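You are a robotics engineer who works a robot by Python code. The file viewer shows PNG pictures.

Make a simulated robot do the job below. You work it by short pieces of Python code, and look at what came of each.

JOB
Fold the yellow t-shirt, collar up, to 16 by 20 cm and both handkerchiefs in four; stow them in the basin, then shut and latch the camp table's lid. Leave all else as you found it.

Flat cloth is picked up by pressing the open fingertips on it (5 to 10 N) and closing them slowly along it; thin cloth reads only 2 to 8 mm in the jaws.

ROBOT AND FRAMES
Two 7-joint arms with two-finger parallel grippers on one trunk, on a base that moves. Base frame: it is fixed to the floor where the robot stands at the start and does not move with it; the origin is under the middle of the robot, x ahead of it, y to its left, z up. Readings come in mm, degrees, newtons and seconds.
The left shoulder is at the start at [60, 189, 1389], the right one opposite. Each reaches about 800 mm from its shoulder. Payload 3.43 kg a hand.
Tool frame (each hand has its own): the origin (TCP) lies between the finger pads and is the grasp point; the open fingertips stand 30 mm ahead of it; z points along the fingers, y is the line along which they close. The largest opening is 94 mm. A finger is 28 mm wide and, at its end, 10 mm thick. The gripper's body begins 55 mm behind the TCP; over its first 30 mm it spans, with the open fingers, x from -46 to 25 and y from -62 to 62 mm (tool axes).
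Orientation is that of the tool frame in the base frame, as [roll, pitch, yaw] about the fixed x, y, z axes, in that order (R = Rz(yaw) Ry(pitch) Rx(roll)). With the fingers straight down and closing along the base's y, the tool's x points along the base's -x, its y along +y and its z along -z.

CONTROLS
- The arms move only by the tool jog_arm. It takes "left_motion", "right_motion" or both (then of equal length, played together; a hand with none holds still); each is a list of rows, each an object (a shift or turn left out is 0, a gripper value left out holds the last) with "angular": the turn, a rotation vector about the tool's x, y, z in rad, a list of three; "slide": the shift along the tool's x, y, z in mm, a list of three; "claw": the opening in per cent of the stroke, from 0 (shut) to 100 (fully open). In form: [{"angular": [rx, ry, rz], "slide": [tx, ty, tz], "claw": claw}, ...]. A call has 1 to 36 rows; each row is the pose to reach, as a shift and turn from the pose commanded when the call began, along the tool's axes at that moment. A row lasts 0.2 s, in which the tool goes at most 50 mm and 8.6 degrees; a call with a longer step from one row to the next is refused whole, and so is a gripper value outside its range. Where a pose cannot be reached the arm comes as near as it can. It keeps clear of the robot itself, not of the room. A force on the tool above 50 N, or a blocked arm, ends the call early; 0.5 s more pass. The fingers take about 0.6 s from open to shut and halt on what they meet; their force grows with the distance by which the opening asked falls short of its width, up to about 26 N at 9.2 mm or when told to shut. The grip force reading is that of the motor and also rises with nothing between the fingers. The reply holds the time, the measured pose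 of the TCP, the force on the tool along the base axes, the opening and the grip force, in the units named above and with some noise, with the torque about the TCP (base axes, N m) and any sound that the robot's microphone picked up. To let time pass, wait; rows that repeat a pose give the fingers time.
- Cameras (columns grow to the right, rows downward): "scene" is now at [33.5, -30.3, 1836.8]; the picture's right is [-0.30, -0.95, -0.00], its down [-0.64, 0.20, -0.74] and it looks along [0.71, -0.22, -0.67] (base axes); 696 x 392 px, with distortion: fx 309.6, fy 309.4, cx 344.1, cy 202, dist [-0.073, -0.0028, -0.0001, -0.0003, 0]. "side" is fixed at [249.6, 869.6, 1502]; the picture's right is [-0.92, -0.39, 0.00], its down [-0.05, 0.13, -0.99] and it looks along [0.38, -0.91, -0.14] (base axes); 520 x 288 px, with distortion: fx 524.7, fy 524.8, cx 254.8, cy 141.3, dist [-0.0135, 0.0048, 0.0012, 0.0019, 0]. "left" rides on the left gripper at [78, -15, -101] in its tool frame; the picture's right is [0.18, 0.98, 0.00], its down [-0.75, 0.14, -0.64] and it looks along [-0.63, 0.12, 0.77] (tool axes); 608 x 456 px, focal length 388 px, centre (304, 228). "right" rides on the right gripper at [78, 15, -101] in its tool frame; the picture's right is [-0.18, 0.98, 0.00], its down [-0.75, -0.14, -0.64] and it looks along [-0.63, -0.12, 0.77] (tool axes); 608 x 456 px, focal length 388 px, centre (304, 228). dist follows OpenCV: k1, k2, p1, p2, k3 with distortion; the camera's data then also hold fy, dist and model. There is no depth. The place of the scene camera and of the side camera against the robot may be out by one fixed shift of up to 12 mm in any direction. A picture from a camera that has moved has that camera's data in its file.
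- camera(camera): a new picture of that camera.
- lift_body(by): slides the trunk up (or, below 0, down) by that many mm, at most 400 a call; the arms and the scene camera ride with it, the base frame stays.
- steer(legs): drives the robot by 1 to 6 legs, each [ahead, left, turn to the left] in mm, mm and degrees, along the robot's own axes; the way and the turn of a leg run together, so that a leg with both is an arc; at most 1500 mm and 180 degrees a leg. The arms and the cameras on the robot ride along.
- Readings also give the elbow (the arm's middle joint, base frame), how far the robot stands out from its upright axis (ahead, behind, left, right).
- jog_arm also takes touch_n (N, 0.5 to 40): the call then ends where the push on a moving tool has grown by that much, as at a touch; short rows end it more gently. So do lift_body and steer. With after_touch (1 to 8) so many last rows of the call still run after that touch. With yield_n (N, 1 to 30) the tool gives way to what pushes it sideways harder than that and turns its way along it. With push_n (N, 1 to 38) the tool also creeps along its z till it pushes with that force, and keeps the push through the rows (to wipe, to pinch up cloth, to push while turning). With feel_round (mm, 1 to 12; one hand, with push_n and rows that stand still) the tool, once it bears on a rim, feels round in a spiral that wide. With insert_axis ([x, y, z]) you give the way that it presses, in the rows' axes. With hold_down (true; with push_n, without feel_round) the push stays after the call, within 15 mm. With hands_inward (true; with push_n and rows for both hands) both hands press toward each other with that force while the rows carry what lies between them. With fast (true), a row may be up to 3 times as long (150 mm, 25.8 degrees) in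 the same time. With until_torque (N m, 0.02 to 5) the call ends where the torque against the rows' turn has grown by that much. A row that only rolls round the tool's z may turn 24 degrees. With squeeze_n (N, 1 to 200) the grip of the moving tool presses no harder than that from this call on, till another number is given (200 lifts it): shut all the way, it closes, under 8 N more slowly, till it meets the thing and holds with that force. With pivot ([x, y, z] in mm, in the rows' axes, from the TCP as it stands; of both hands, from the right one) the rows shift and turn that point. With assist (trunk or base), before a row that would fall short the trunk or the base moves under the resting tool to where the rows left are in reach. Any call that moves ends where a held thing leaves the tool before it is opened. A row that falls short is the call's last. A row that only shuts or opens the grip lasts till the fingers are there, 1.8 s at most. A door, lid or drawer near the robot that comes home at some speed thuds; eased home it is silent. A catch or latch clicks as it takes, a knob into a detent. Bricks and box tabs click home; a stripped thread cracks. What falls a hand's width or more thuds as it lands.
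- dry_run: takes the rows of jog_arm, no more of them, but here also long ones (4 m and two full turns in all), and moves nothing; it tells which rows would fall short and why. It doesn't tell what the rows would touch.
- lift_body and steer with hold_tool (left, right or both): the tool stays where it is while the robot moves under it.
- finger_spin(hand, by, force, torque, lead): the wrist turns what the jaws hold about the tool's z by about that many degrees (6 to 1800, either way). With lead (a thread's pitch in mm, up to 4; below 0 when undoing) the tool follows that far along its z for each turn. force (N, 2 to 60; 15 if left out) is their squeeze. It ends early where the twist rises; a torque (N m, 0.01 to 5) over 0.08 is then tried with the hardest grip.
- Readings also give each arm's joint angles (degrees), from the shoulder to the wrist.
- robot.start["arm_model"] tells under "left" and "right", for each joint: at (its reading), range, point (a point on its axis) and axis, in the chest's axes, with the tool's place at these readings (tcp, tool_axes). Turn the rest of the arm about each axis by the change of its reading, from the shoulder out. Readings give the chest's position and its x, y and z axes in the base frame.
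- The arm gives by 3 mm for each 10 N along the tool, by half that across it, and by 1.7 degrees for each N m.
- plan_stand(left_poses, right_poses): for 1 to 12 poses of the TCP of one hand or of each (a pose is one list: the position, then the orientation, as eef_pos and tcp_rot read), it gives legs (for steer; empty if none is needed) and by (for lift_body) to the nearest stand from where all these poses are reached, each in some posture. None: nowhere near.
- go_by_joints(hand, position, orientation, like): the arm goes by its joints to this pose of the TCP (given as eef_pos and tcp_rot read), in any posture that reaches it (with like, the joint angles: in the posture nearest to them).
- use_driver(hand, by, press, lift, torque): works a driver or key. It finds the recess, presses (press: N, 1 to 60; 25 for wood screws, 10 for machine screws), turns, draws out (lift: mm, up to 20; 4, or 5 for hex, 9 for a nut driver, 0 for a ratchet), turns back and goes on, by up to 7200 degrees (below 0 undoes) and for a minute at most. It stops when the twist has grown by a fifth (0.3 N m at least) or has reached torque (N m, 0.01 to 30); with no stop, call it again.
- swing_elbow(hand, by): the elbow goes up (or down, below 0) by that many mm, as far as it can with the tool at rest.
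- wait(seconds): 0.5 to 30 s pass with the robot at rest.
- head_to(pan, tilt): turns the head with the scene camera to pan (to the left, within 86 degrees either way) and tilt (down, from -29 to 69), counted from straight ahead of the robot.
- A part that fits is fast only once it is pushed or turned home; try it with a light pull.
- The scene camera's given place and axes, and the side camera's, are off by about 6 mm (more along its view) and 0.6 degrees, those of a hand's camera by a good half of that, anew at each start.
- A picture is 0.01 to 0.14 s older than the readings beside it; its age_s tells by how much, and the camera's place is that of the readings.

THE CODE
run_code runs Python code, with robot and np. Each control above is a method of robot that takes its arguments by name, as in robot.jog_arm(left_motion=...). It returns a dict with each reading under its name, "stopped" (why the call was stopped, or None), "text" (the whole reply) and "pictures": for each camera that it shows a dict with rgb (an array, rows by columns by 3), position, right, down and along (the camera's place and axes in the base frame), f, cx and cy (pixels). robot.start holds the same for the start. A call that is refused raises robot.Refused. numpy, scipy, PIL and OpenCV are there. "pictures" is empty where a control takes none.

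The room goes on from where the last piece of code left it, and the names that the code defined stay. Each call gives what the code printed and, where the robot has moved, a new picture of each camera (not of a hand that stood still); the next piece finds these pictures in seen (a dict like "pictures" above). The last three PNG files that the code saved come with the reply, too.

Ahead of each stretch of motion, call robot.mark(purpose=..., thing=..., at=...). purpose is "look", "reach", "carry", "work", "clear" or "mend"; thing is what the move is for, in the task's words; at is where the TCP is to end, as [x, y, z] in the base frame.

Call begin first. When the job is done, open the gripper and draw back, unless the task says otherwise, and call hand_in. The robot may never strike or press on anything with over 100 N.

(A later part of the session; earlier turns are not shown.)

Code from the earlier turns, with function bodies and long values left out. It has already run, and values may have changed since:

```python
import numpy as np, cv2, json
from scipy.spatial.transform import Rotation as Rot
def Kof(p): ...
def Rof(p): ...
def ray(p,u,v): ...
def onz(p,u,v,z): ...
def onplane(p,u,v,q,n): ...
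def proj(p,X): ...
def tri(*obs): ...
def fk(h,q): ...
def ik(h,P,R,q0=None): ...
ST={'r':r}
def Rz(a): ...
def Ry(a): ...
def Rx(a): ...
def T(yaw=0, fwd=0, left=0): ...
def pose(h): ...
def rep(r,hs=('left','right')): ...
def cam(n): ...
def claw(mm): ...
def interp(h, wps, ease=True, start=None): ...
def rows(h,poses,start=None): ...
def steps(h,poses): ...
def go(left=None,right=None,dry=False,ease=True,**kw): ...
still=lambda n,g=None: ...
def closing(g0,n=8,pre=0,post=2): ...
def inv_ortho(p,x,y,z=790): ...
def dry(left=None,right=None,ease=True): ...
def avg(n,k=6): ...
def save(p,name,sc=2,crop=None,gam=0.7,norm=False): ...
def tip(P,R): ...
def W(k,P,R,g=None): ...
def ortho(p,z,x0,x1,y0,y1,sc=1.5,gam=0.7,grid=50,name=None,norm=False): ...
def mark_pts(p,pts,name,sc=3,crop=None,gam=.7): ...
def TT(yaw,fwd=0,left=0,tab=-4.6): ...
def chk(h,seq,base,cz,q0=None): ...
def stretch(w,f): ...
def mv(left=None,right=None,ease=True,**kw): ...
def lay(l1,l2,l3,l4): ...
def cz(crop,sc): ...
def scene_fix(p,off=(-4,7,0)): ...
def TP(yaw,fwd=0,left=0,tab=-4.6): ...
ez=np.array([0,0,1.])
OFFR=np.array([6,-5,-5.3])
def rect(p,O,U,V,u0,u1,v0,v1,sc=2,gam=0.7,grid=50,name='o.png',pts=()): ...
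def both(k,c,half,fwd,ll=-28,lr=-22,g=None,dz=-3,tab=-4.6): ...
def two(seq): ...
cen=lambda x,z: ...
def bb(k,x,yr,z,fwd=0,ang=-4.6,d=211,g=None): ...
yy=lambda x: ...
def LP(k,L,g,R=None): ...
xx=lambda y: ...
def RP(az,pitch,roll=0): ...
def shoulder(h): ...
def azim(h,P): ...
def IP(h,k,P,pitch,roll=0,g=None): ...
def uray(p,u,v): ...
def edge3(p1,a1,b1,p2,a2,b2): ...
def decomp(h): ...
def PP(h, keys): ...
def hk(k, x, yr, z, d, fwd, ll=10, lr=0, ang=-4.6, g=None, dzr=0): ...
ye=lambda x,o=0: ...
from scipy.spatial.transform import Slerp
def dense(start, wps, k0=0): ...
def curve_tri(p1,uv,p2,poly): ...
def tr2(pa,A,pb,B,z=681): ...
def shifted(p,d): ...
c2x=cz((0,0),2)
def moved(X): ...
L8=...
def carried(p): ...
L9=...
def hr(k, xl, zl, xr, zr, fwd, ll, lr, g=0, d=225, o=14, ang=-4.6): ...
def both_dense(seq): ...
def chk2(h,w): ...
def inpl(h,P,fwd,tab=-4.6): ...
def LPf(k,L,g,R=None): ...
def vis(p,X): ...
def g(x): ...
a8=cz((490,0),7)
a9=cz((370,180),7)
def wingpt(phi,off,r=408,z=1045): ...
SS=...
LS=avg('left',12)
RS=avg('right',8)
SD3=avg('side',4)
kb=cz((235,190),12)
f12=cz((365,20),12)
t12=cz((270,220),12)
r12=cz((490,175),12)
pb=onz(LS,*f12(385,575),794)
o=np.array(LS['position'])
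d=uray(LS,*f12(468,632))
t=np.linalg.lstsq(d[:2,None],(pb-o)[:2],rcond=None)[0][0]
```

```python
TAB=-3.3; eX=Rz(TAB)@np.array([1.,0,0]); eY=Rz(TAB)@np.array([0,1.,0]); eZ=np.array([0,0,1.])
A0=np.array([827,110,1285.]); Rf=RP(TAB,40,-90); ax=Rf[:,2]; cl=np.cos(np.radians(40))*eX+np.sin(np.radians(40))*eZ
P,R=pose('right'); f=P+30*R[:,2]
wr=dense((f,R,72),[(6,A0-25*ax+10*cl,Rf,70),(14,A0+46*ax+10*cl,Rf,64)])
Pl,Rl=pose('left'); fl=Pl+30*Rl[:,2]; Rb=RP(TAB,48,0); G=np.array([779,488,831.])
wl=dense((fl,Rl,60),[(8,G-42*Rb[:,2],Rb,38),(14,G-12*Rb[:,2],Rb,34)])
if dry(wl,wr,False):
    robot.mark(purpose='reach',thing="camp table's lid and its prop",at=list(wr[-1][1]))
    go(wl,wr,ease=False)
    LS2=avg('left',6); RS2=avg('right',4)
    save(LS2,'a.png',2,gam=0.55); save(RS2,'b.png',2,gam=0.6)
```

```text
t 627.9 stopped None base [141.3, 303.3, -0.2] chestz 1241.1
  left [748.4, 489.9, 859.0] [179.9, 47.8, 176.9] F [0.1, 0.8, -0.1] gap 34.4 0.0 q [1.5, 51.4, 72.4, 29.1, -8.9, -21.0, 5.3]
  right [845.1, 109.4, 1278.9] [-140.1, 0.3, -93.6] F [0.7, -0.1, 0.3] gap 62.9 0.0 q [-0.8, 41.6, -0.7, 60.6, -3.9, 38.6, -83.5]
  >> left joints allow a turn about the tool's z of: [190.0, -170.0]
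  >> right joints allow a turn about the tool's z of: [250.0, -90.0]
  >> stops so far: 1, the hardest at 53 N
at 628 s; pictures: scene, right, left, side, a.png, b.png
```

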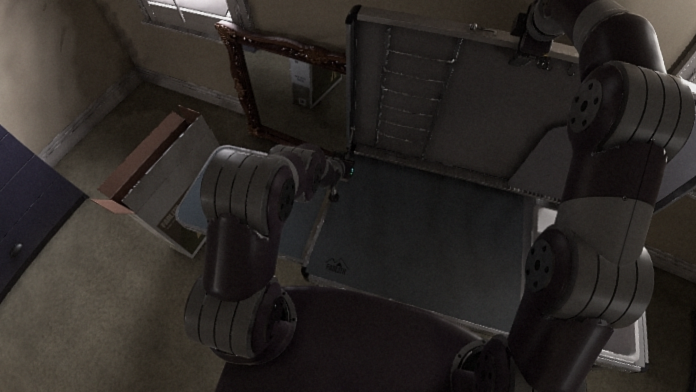

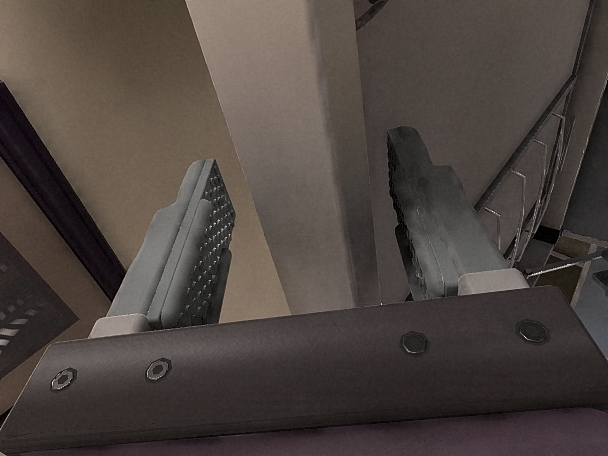

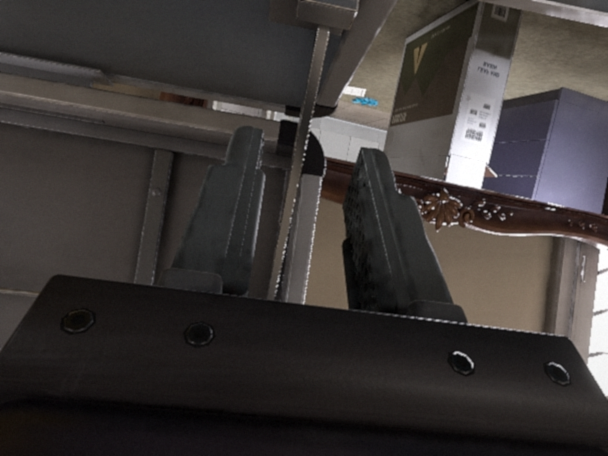

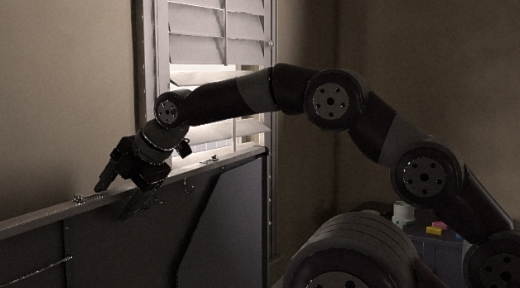

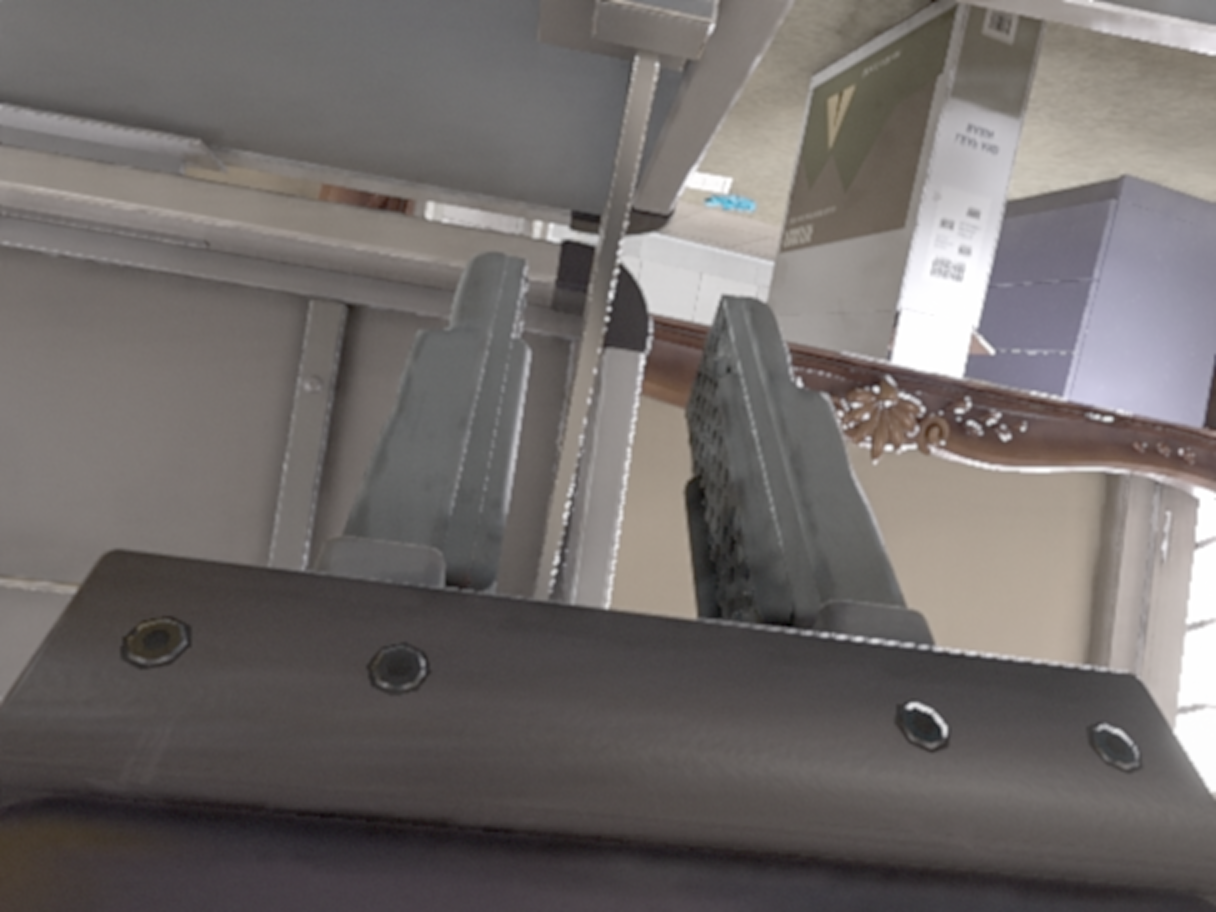

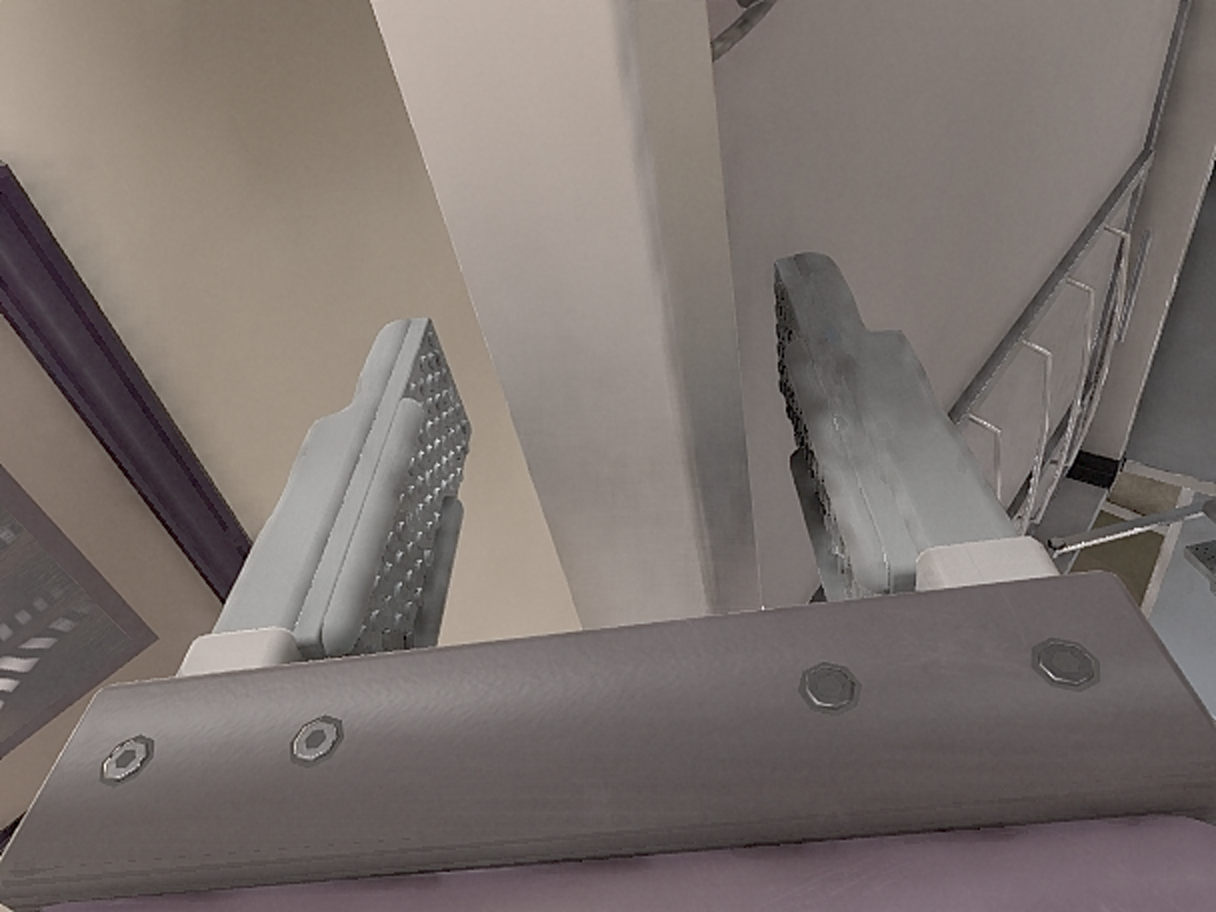

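```python
S0=avg('scene',4); L0=avg('left',4); D0=avg('side',4); R0=avg('right',4)
save(S0,'a.png',2,gam=0.8); save(L0,'b.png',2,gam=0.8); save(D0,'c.png',2,gam=0.8)
```

```text
at 628 s; pictures: a.png, b.png, c.png
```

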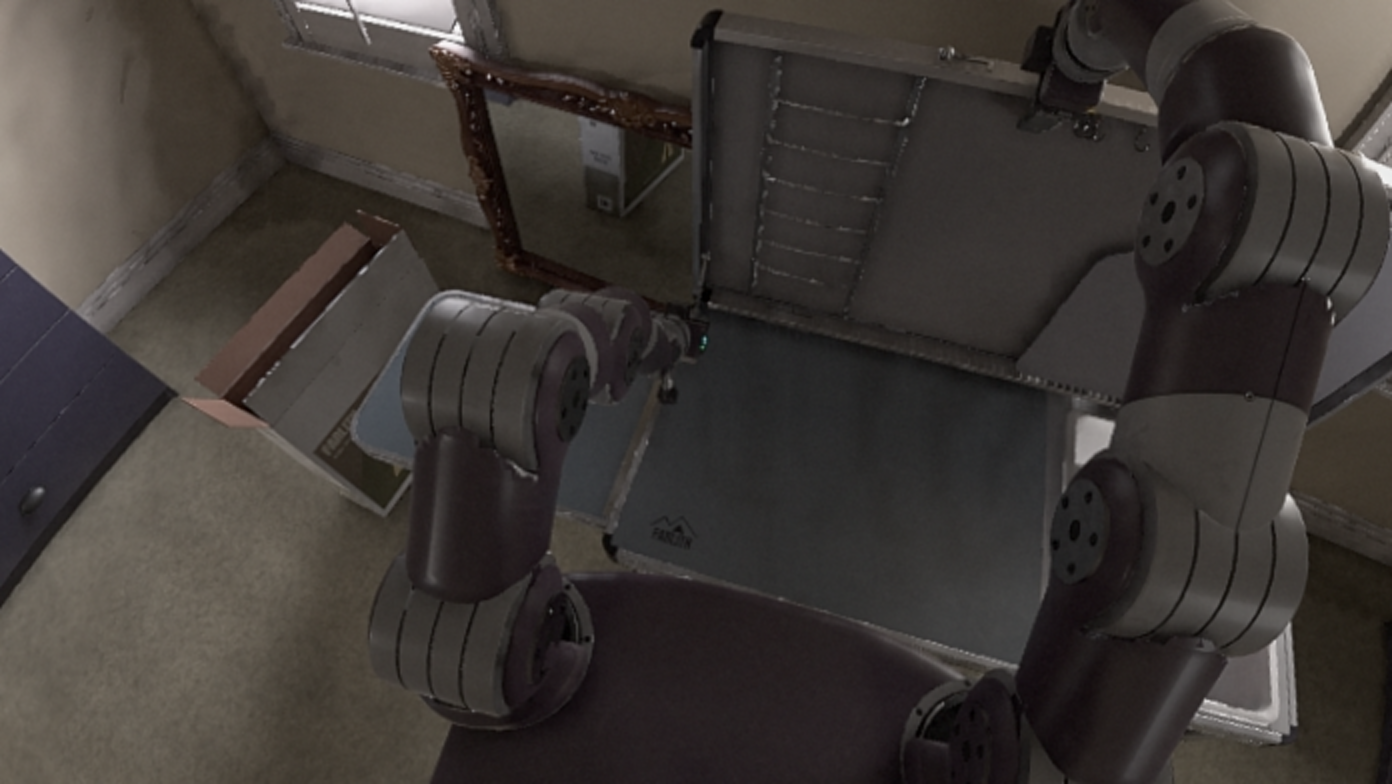

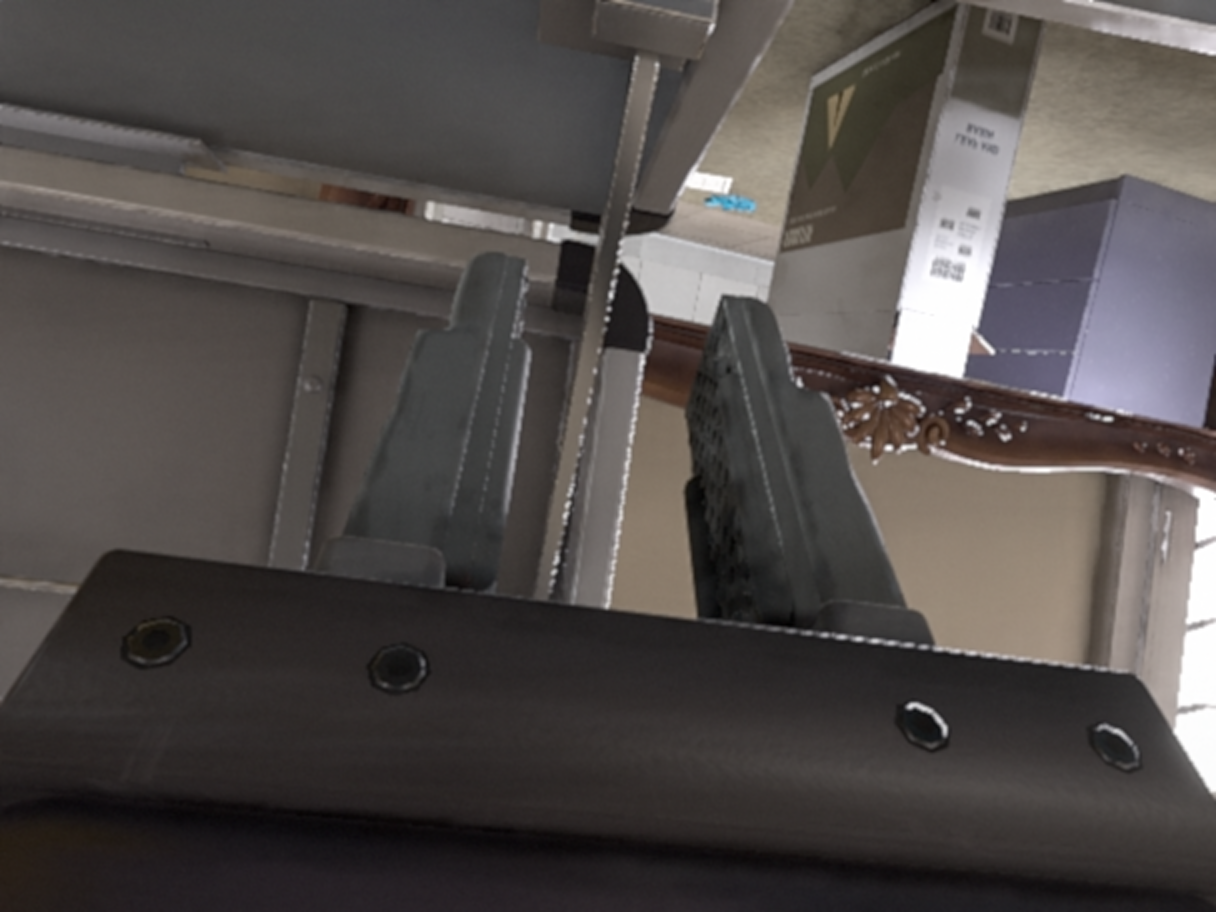

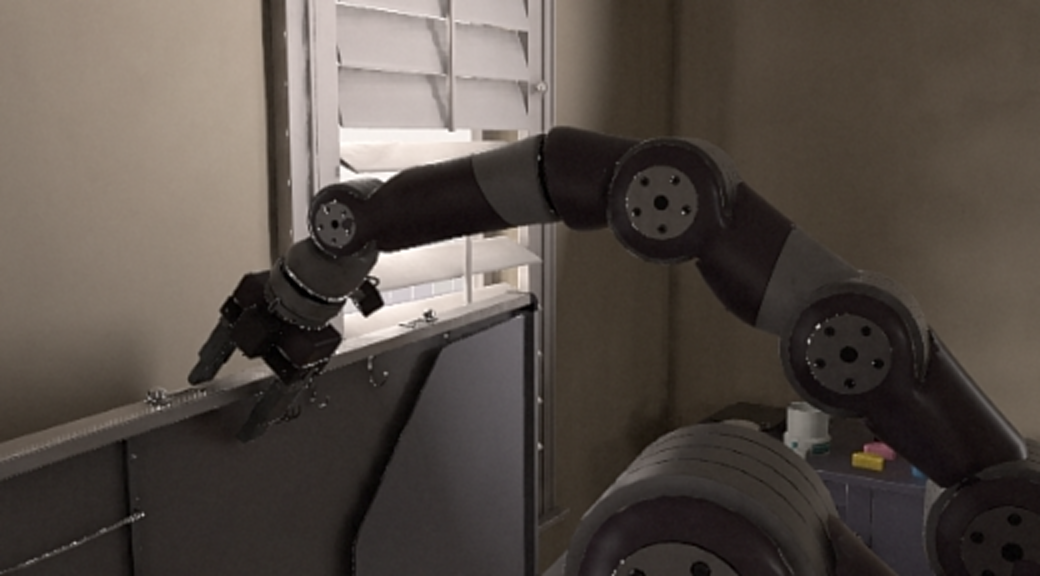

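```python
save(R0,'a.png',2,gam=0.7)
P,R=pose('left'); print(P,R)
pin=np.array([852,484,911.]); foot=np.array([748,488,797.])
pts=[foot+(pin-foot)*t for t in np.linspace(0,1,11)]+[P+30*R[:,2], P+30*R[:,2]+17*R[:,1],P+30*R[:,2]-17*R[:,1]]
mark_pts(L0,pts,'b.png',sc=3,crop=(150,0,480,330))
print(A0,ax,cl,eX,eY,eZ,G)
```

```text
[748.4 489.9 859. ] [[-0.7  0.1  0.7]
 [ 0.   1.  -0. ]
 [-0.7  0.  -0.7]]
[ 827.  110. 1285.] [ 0.6 -0.  -0.8] [ 0.8 -0.   0.6] [ 1.  -0.1  0. ] [0.1 1.  0. ] [0. 0. 1.] [779. 488. 831.]
at 628 s; pictures: a.png, b.png
```

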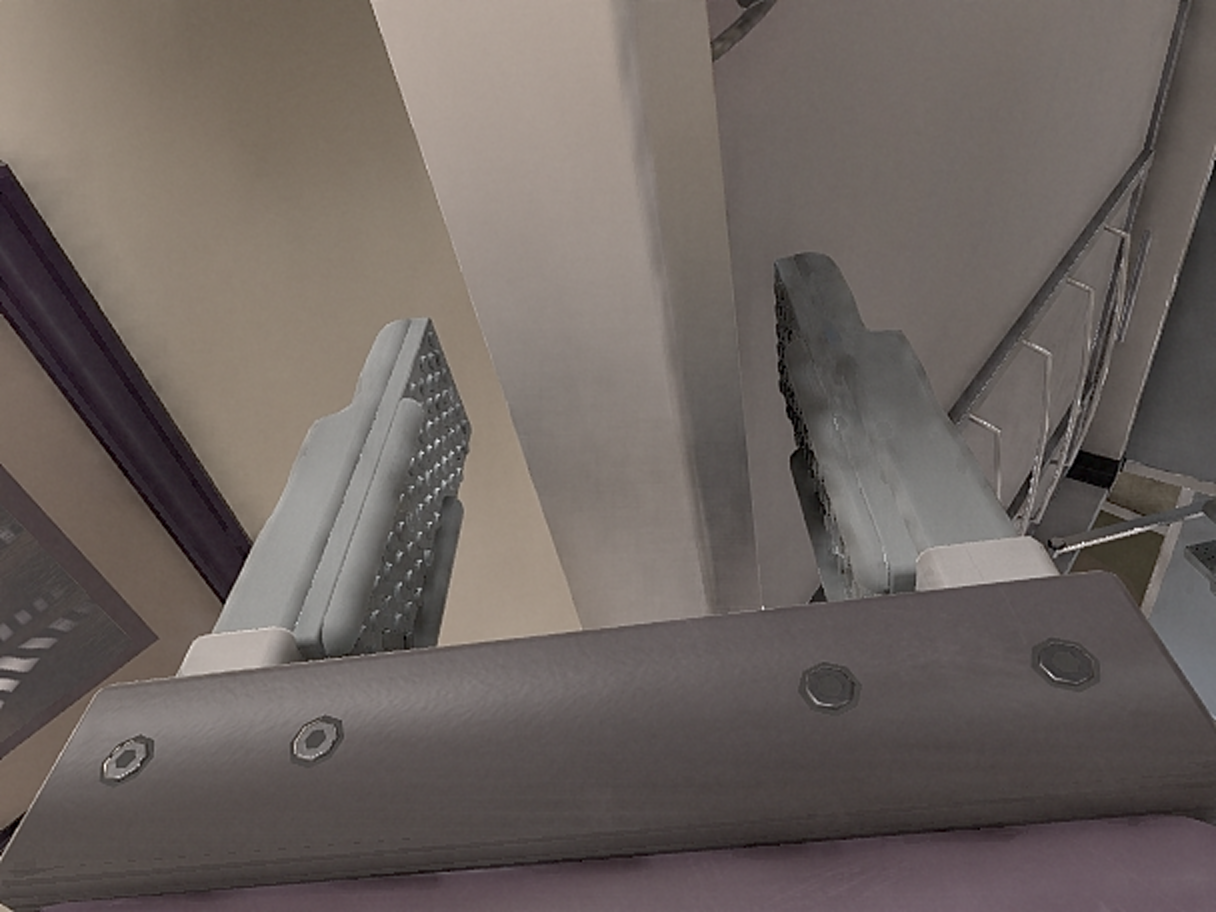

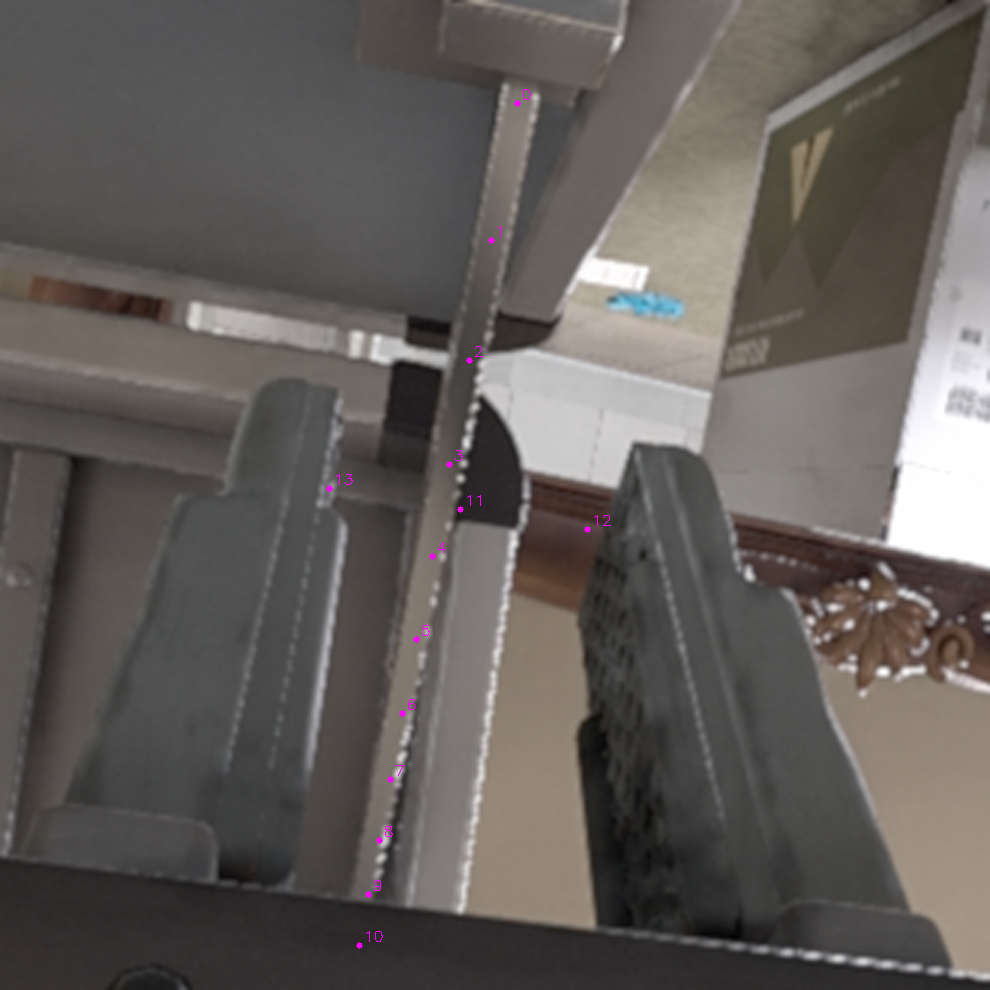

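```python
P,R=pose('left'); Pr,Rr=pose('right')
G=np.array([779.2,486.6,831.2])
ft=G+12*Rb[:,2]
robot.mark(purpose='reach',thing="prop of the camp table's lid",at=[float(v) for v in tip(ft,Rb)])
l=dense((P+30*R[:,2],R,34),[(5,ft,Rb,20)])
r_=dense((Pr+30*Rr[:,2],Rr,63),[(5,Pr+30*Rr[:,2],Rr,46)])
if dry(l,r_,False):
    r=go(l,r_,ease=False)
    if r['stopped'] is None and np.linalg.norm(r['left_wrist_force'])<5:
        r=rep(robot.jog_arm(left_motion=closing(20,4,0,2),squeeze_n=10))
L1=avg('left',3);R1=avg('right',3)
save(L1,'a.png',2);save(R1,'b.png',2)
```

```text
t 629.2 stopped None base [141.3, 303.3, -0.2] chestz 1241.1
  left [766.2, 486.9, 843.5] [-179.6, 48.2, 176.7] F [-0.1, 0.7, 0.1] gap 19.5 0.1 q [1.4, 59.7, 65.8, 25.5, -11.2, -19.5, 7.6]
  right [844.9, 109.1, 1277.9] [-140.2, -0.1, -93.6] F [-2.8, -0.1, -2.1] gap 46.8 2.1 q [-1.0, 41.7, -0.7, 60.5, -4.6, 38.7, -83.1]
  >> left joints allow a turn about the tool's z of: [190.0, -160.0]
  >> right joints allow a turn about the tool's z of: [250.0, -90.0]
  >> stops so far: 1, the hardest at 53 N
t 631.6 stopped None base [141.3, 303.3, -0.2] chestz 1241.1
  left [765.4, 486.3, 843.5] [-179.5, 48.2, 177.1] F [-1.0, -3.2, 0.3] gap 3.7 10.1 q [1.3, 59.6, 66.0, 25.4, -10.6, -19.5, 7.4]
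  right [844.9, 109.0, 1277.9] [-140.2, -0.1, -93.6] F [-2.8, 0.6, -1.7] gap 46.8 2.1 q [-1.0, 41.8, -0.7, 60.4, -4.7, 38.7, -83.1]
  >> left joints allow a turn about the tool's z of: [190.0, -160.0]
  >> stops so far: 1, the hardest at 53 N
at 632 s; pictures: scene, right, left, side, a.png, b.png
```

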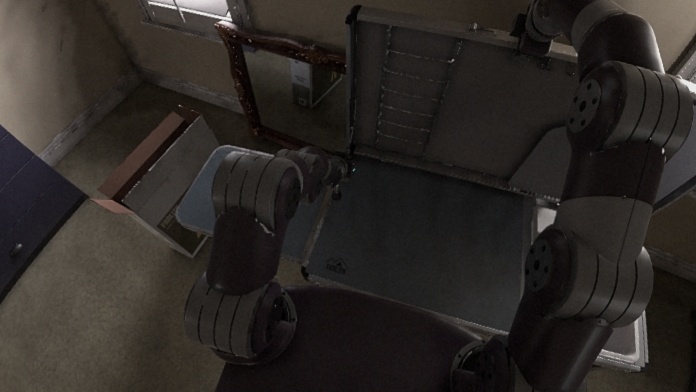

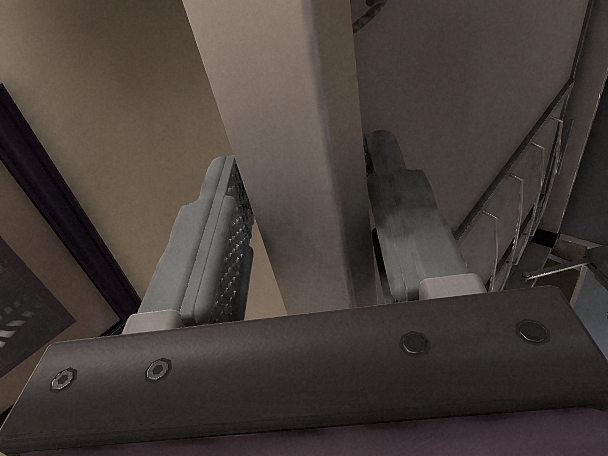

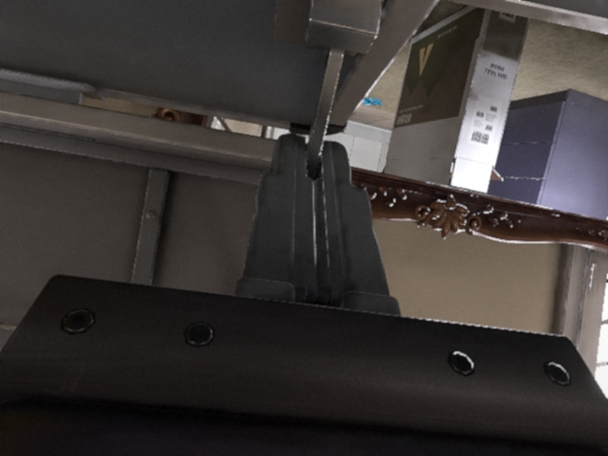

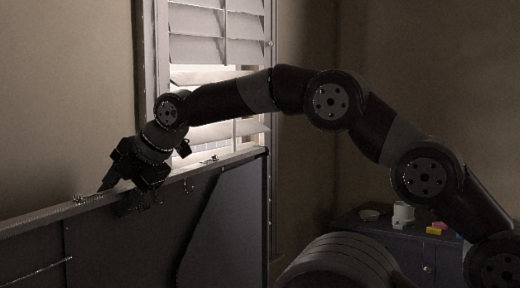

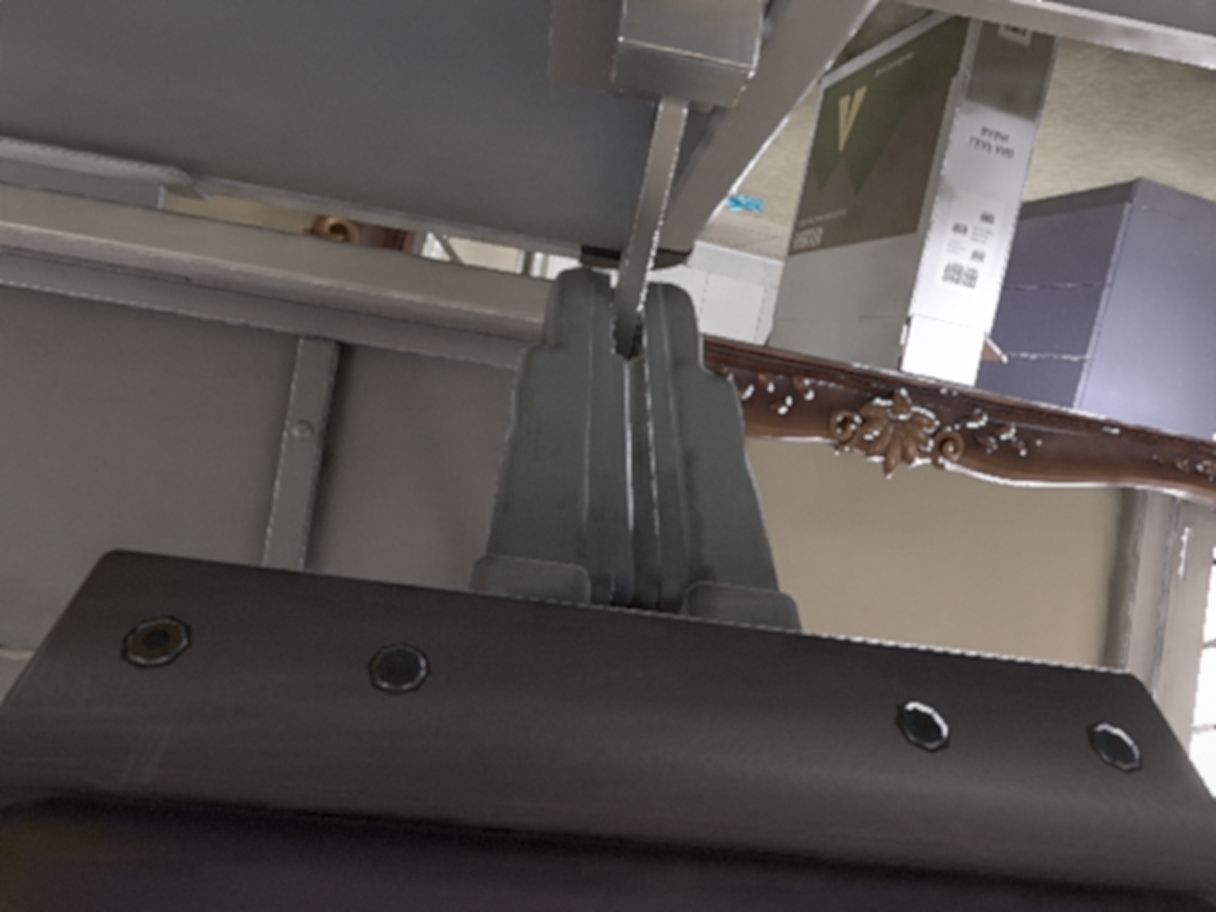

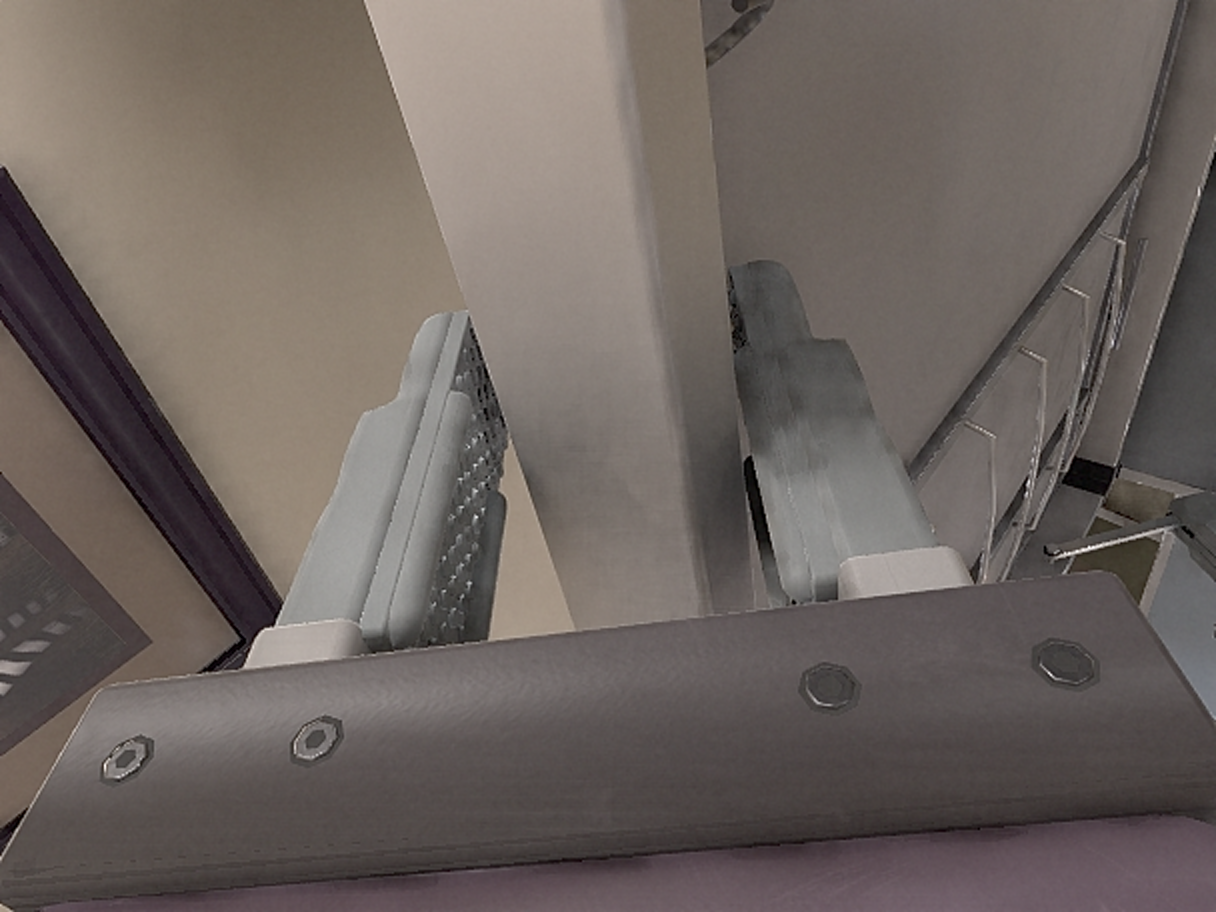

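```python
P,R=pose('left')
PIN=np.array([852,482.5,911.])
def rotab(C,axis,deg,P,R=None):
    Q=Rot.from_rotvec(np.array(axis)*np.radians(deg)).as_matrix()
    return C+Q@(P-C), (None if R is None else Q@R)
Gp=P+18*R[:,2]
l=[]
for k,a in enumerate([1.5,4,7,10,12.5,14]):
    g_,_=rotab(PIN,eY,a,Gp); _,R_=rotab(PIN,eY,a*0.5,Gp,R)
    l.append((k+1,g_-18*R_[:,2],R_,0))
print(chk2('left',l))
def gol(l=None,r_=None,keepL=False,keepR=False,**kw):
    # like go, but a hand's grip is left as it is when keep is set
    if keepL and l is not None: l=[(w[0],w[1],w[2],None) for w in l]
    if keepR and r_ is not None: r_=[(w[0],w[1],w[2],None) for w in r_]
    if not dry(l,r_,False): raise RuntimeError('dry')
    return go(l,r_,ease=False,**kw)
robot.mark(purpose='work',thing="prop of the camp table's lid",at=[float(v) for v in l[-1][1]])
r=gol(l,None,keepL=True,touch_n=9)
L2=avg('left',3);R2=avg('right',3)
save(L2,'a.png',2);save(R2,'b.png',4,crop=(480,220,608,330))
```

```text
[(0, 0, -18, -10, 7), (0, 0, -17, -10, 7), (0, 0, -15, -11, 8), (0, 0, -13, -12, 9), (0, 0, -12, -13, 10), (0, 0, -11, -14, 11)]
t 633.2 stopped None base [141.3, 303.3, -0.2] chestz 1241.1
  left [749.7, 486.7, 864.2] [-179.6, 41.0, 176.9] F [-0.3, -3.9, -0.7] gap 3.7 10.8 q [1.2, 50.3, 67.3, 33.1, -15.2, -12.1, 11.8]
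  >> left joints allow a turn about the tool's z of: [270.0, -160.0]
  >> stops so far: 1, the hardest at 53 N
at 633 s; pictures: scene, left, side, a.png, b.png
```

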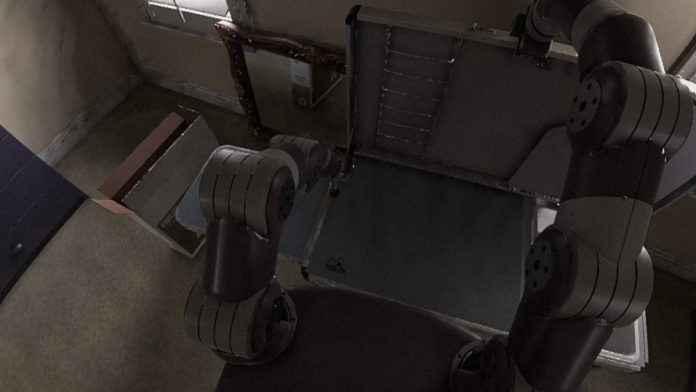

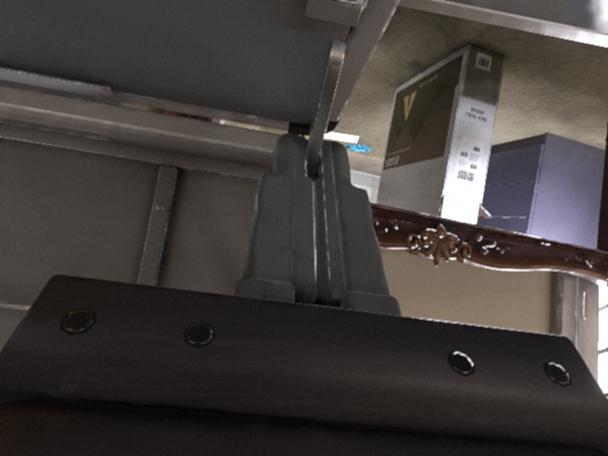

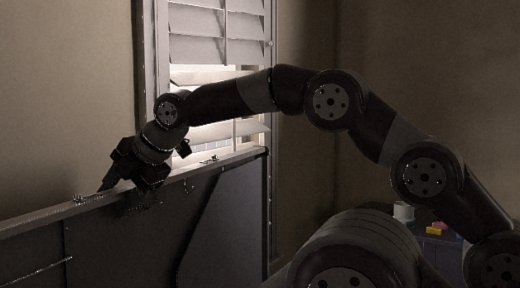

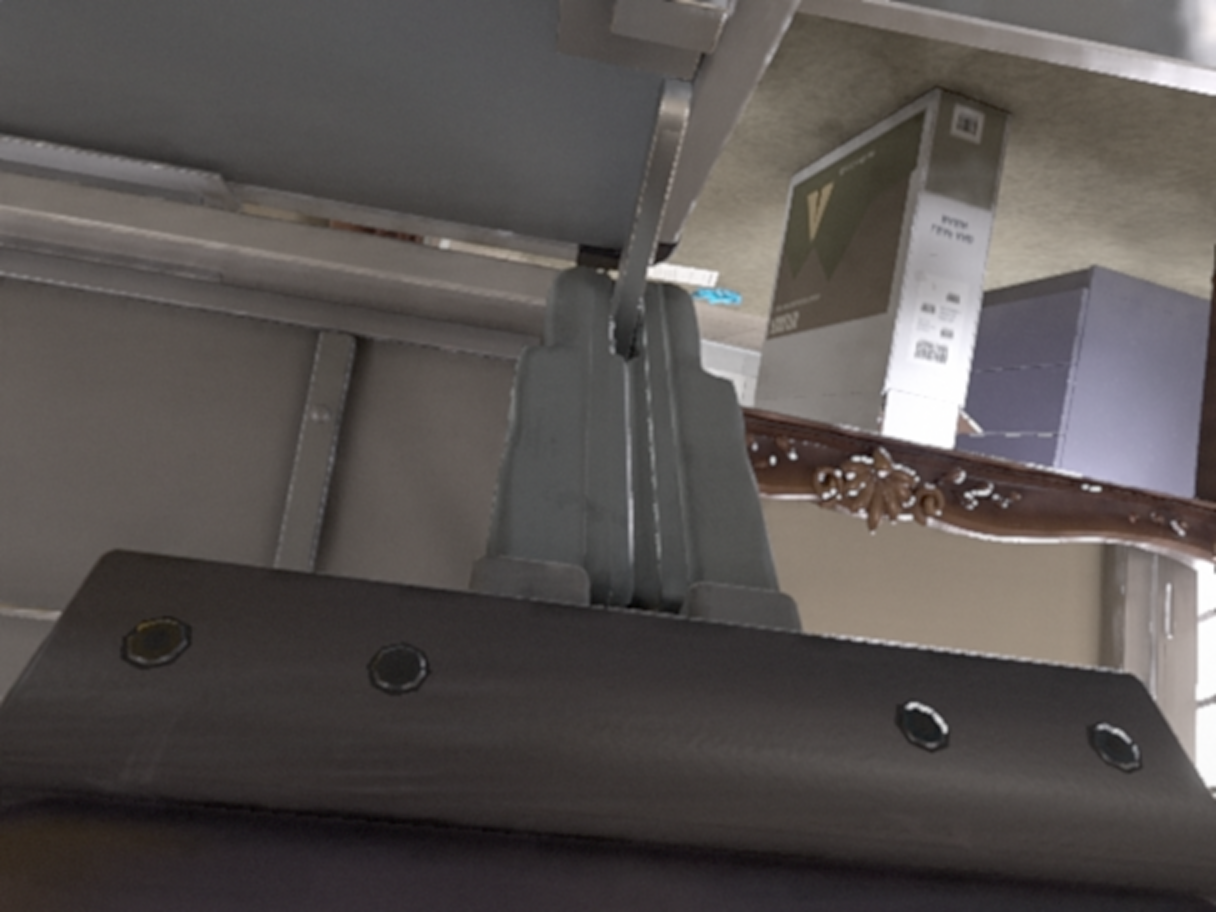

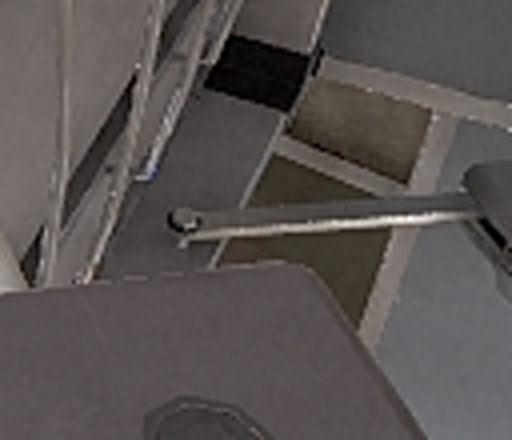

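```python
HR=np.array([839.5,110,800.5]); HL=np.array([854,482.5,806.])
Pr,Rr=pose('right'); ftR=Pr+30*Rr[:,2]
padR=ftR-0.5*ST['r']['right_finger_gap']*cl
print('pad plane rel A0',(padR-A0)@cl,(padR-A0)@ax)
hF=18.
# shift A0 so that the frame's lower front corner lies on the pad now
C0=A0-hF*eZ; d=(padR-C0)@cl; A1=A0+d*cl; C1=A1-hF*eZ; B1=A1+37*eX
print('A1',A1,'s',(padR-C1)@ax,'sA',(padR-A1)@ax)
def lidpt(P,th,H=HR): return rotab(H,eY,-th,P)[0]
def fork(th,pitch,sA,g,az=None):
    # fingertip centre so that the lower pad bears the frame; sA: tip beyond corner A along the fingers
    a=np.sin(np.radians(pitch))*eX-np.cos(np.radians(pitch))*eZ; c=np.cos(np.radians(pitch))*eX+np.sin(np.radians(pitch))*eZ
    A=lidpt(A1,th);C=lidpt(C1,th);B=lidpt(B1,th)
    lo=min(0,(C-A)@c); f=A+sA*a+(lo+g/2)*c
    n=lidpt(A1+eX,th)-A
    up=f+g/2*c
    clear=min((up-B)@c,1e9) if pitch>=th else (up-B)@n
    return f,RP(TAB if az is None else az,pitch,-90),clear
for th,p,s,g in [(0,40,45,46.8),(10,40,44,44),(22,42,42,46),(35,48,38,56),(45,52,35,62),(55,55,32,70),(70,55,30,80),(80,52,28,84),(85,50,25,86)]:
    f,R_,c=fork(th,p,s,g)
    print(th,p,np.round(f),round(c,1),[chk('right',[(tip(f,R_),R_)],b,czz,q0)[0] for b,czz,q0 in (((141,303),1241,None),((-70,303),1241,None),((-70,303),1100,None),((-70,20),1241,[30,40,0,80,-40,-40,-60]))])
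print(shoulder('right'))
```

```text
pad plane rel A0 -14.314279226034213 47.1103989666363
A1 [ 824.9  110.1 1283.2] s 33.321598990494664 sA 47.11039896663627
0 40 [ 863.  108. 1256.] 6.9 [(0, 0, 39, -3, -85), (118, 12, 44, -3, -86), (150, 16, 50, -2, -86), (159, 16, 43, -19, -61)]
10 40 [ 780.  113. 1248.] 3.0 [(0, 0, 25, -6, -81), (53, 6, 52, -3, -86), (87, 11, 55, -3, -86), (98, 11, 50, -20, -58)]
22 42 [ 686.  118. 1223.] 5.1 [(0, 0, 11, -19, -67), (0, 0, 37, -5, -83), (19, 4, 55, -4, -85), (29, 4, 55, -25, -52)]
35 48 [ 595.  123. 1180.] 15.9 [(0, 0, -17, 21, -104), (0, 0, 9, -28, -58), (0, 0, 27, -9, -78), (0, 0, 36, -52, -17)]
45 52 [ 534.  127. 1133.] 23.1 [(0, 0, -39, 15, -94), (0, 0, -20, 16, -101), (0, 0, 10, -34, -52), (0, 0, 34, -79, 17)]
55 55 [ 483.  130. 1076.] 33.0 [(0, 0, -65, 17, -86), (0, 0, -39, 11, -94), (0, 0, -17, 24, -109), (0, 0, -40, 75, -128)]
70 55 [429. 133. 967.] 32.5 [(0, 0, -88, 33, -65), (0, 0, -59, 10, -89), (0, 0, -40, 13, -94), (0, 0, -47, 65, -106)]
80 52 [410. 134. 886.] 24.0 [(0, 0, -85, 39, -54), (0, 0, -63, 9, -88), (0, 0, -50, 11, -90), (0, 0, -47, 63, -101)]
85 50 [405. 134. 845.] 19.1 [(0, 0, -84, 38, -54), (0, 0, -62, 9, -87), (0, 0, -53, 10, -89), (0, 0, -45, 63, -100)]
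[ 204.3  111.1 1240.9]
at 633 s; pictures: none, as the robot has not moved
```

```python
from scipy.optimize import brentq
def inplane(h,f,R_):
    def e(d):
        z=(R_@Ry(d))[:,2]; return np.degrees(np.arctan2(z[1],z[0]))-azim(h,f)
    return R_@Ry(brentq(e,-25,25))
P,R=pose('left'); Gp=P+18*R[:,2]
n=18
ss=lambda u: u*u*(3-2*u)
l=[];r_=[]
for k in range(1,n+1):
    u=k/n; e=0.5*ss(u)+0.5*u; th=22*e
    f,R_,c=fork(th,40+1*e,47-5*e,np.interp(u,[0,.15,1],[46,43.5,46]))
    Ri=inplane('right',f,R_); R_=Slerp([0,1],Rot.from_matrix([R_,Ri]))(e).as_matrix()
    r_.append(W(k,f,R_,float(np.interp(u,[0,.15,1],[46,43.5,46]))))
    pin=lidpt(PIN,th,HL); db=np.interp(th,[0,8,22],[0,0,-7.5])
    g_,_=rotab(PIN,eY,db,Gp); g_=g_+(pin-PIN)+0.6*e*(-eY)
    _,Rl=rotab(PIN,eY,db*0.8,Gp,R)
    l.append((k,g_-18*Rl[:,2],Rl,None))
print(chk2('right',r_)[::3],chk2('left',l)[::3],l[-1][1],r_[-1][1])
robot.mark(purpose='work',thing="camp table's lid",at=[float(v) for v in r_[-1][1]])
r=gol(l,r_,touch_n=16)
L3=avg('left',3);R3=avg('right',3)
save(L3,'a.png',2);save(R3,'b.png',2)
```

```text
[(0, 0, 38, -3, -85), (0, 0, 33, -4, -84), (0, 0, 27, -3, -84), (0, 0, 22, -3, -85), (0, 0, 17, -1, -86), (0, 0, 13, 1, -88)] [(0, 0, -11, -14, 11), (0, 0, -12, -13, 10), (0, 0, -13, -12, 9), (0, 0, -17, -10, 7), (0, 0, -20, -9, 6), (0, 0, -23, -8, 5)] [717.8 487.9 843.2] [ 666.1  117.9 1244.8]
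t 640.9 stopped None base [141.3, 303.3, -0.2] chestz 1241.1
  left [718.2, 488.6, 843.6] [-179.5, 46.9, 177.1] F [-0.8, -2.1, -0.6] gap 3.7 10.7 q [1.8, 50.0, 76.1, 31.8, -9.0, -25.0, 5.1]
  right [665.0, 117.0, 1243.7] [-138.9, 2.0, -91.6] F [-1.9, 0.0, -4.6] gap 45.3 2.1 q [-1.1, 3.2, 15.2, 109.9, -1.0, 10.5, -85.8]
  >> left joints allow a turn about the tool's z of: [180.0, -170.0]
  >> right joints allow a turn about the tool's z of: [260.0, -80.0]
  >> stops so far: 1, the hardest at 53 N
at 641 s; pictures: scene, right, left, side, a.png, b.png
```

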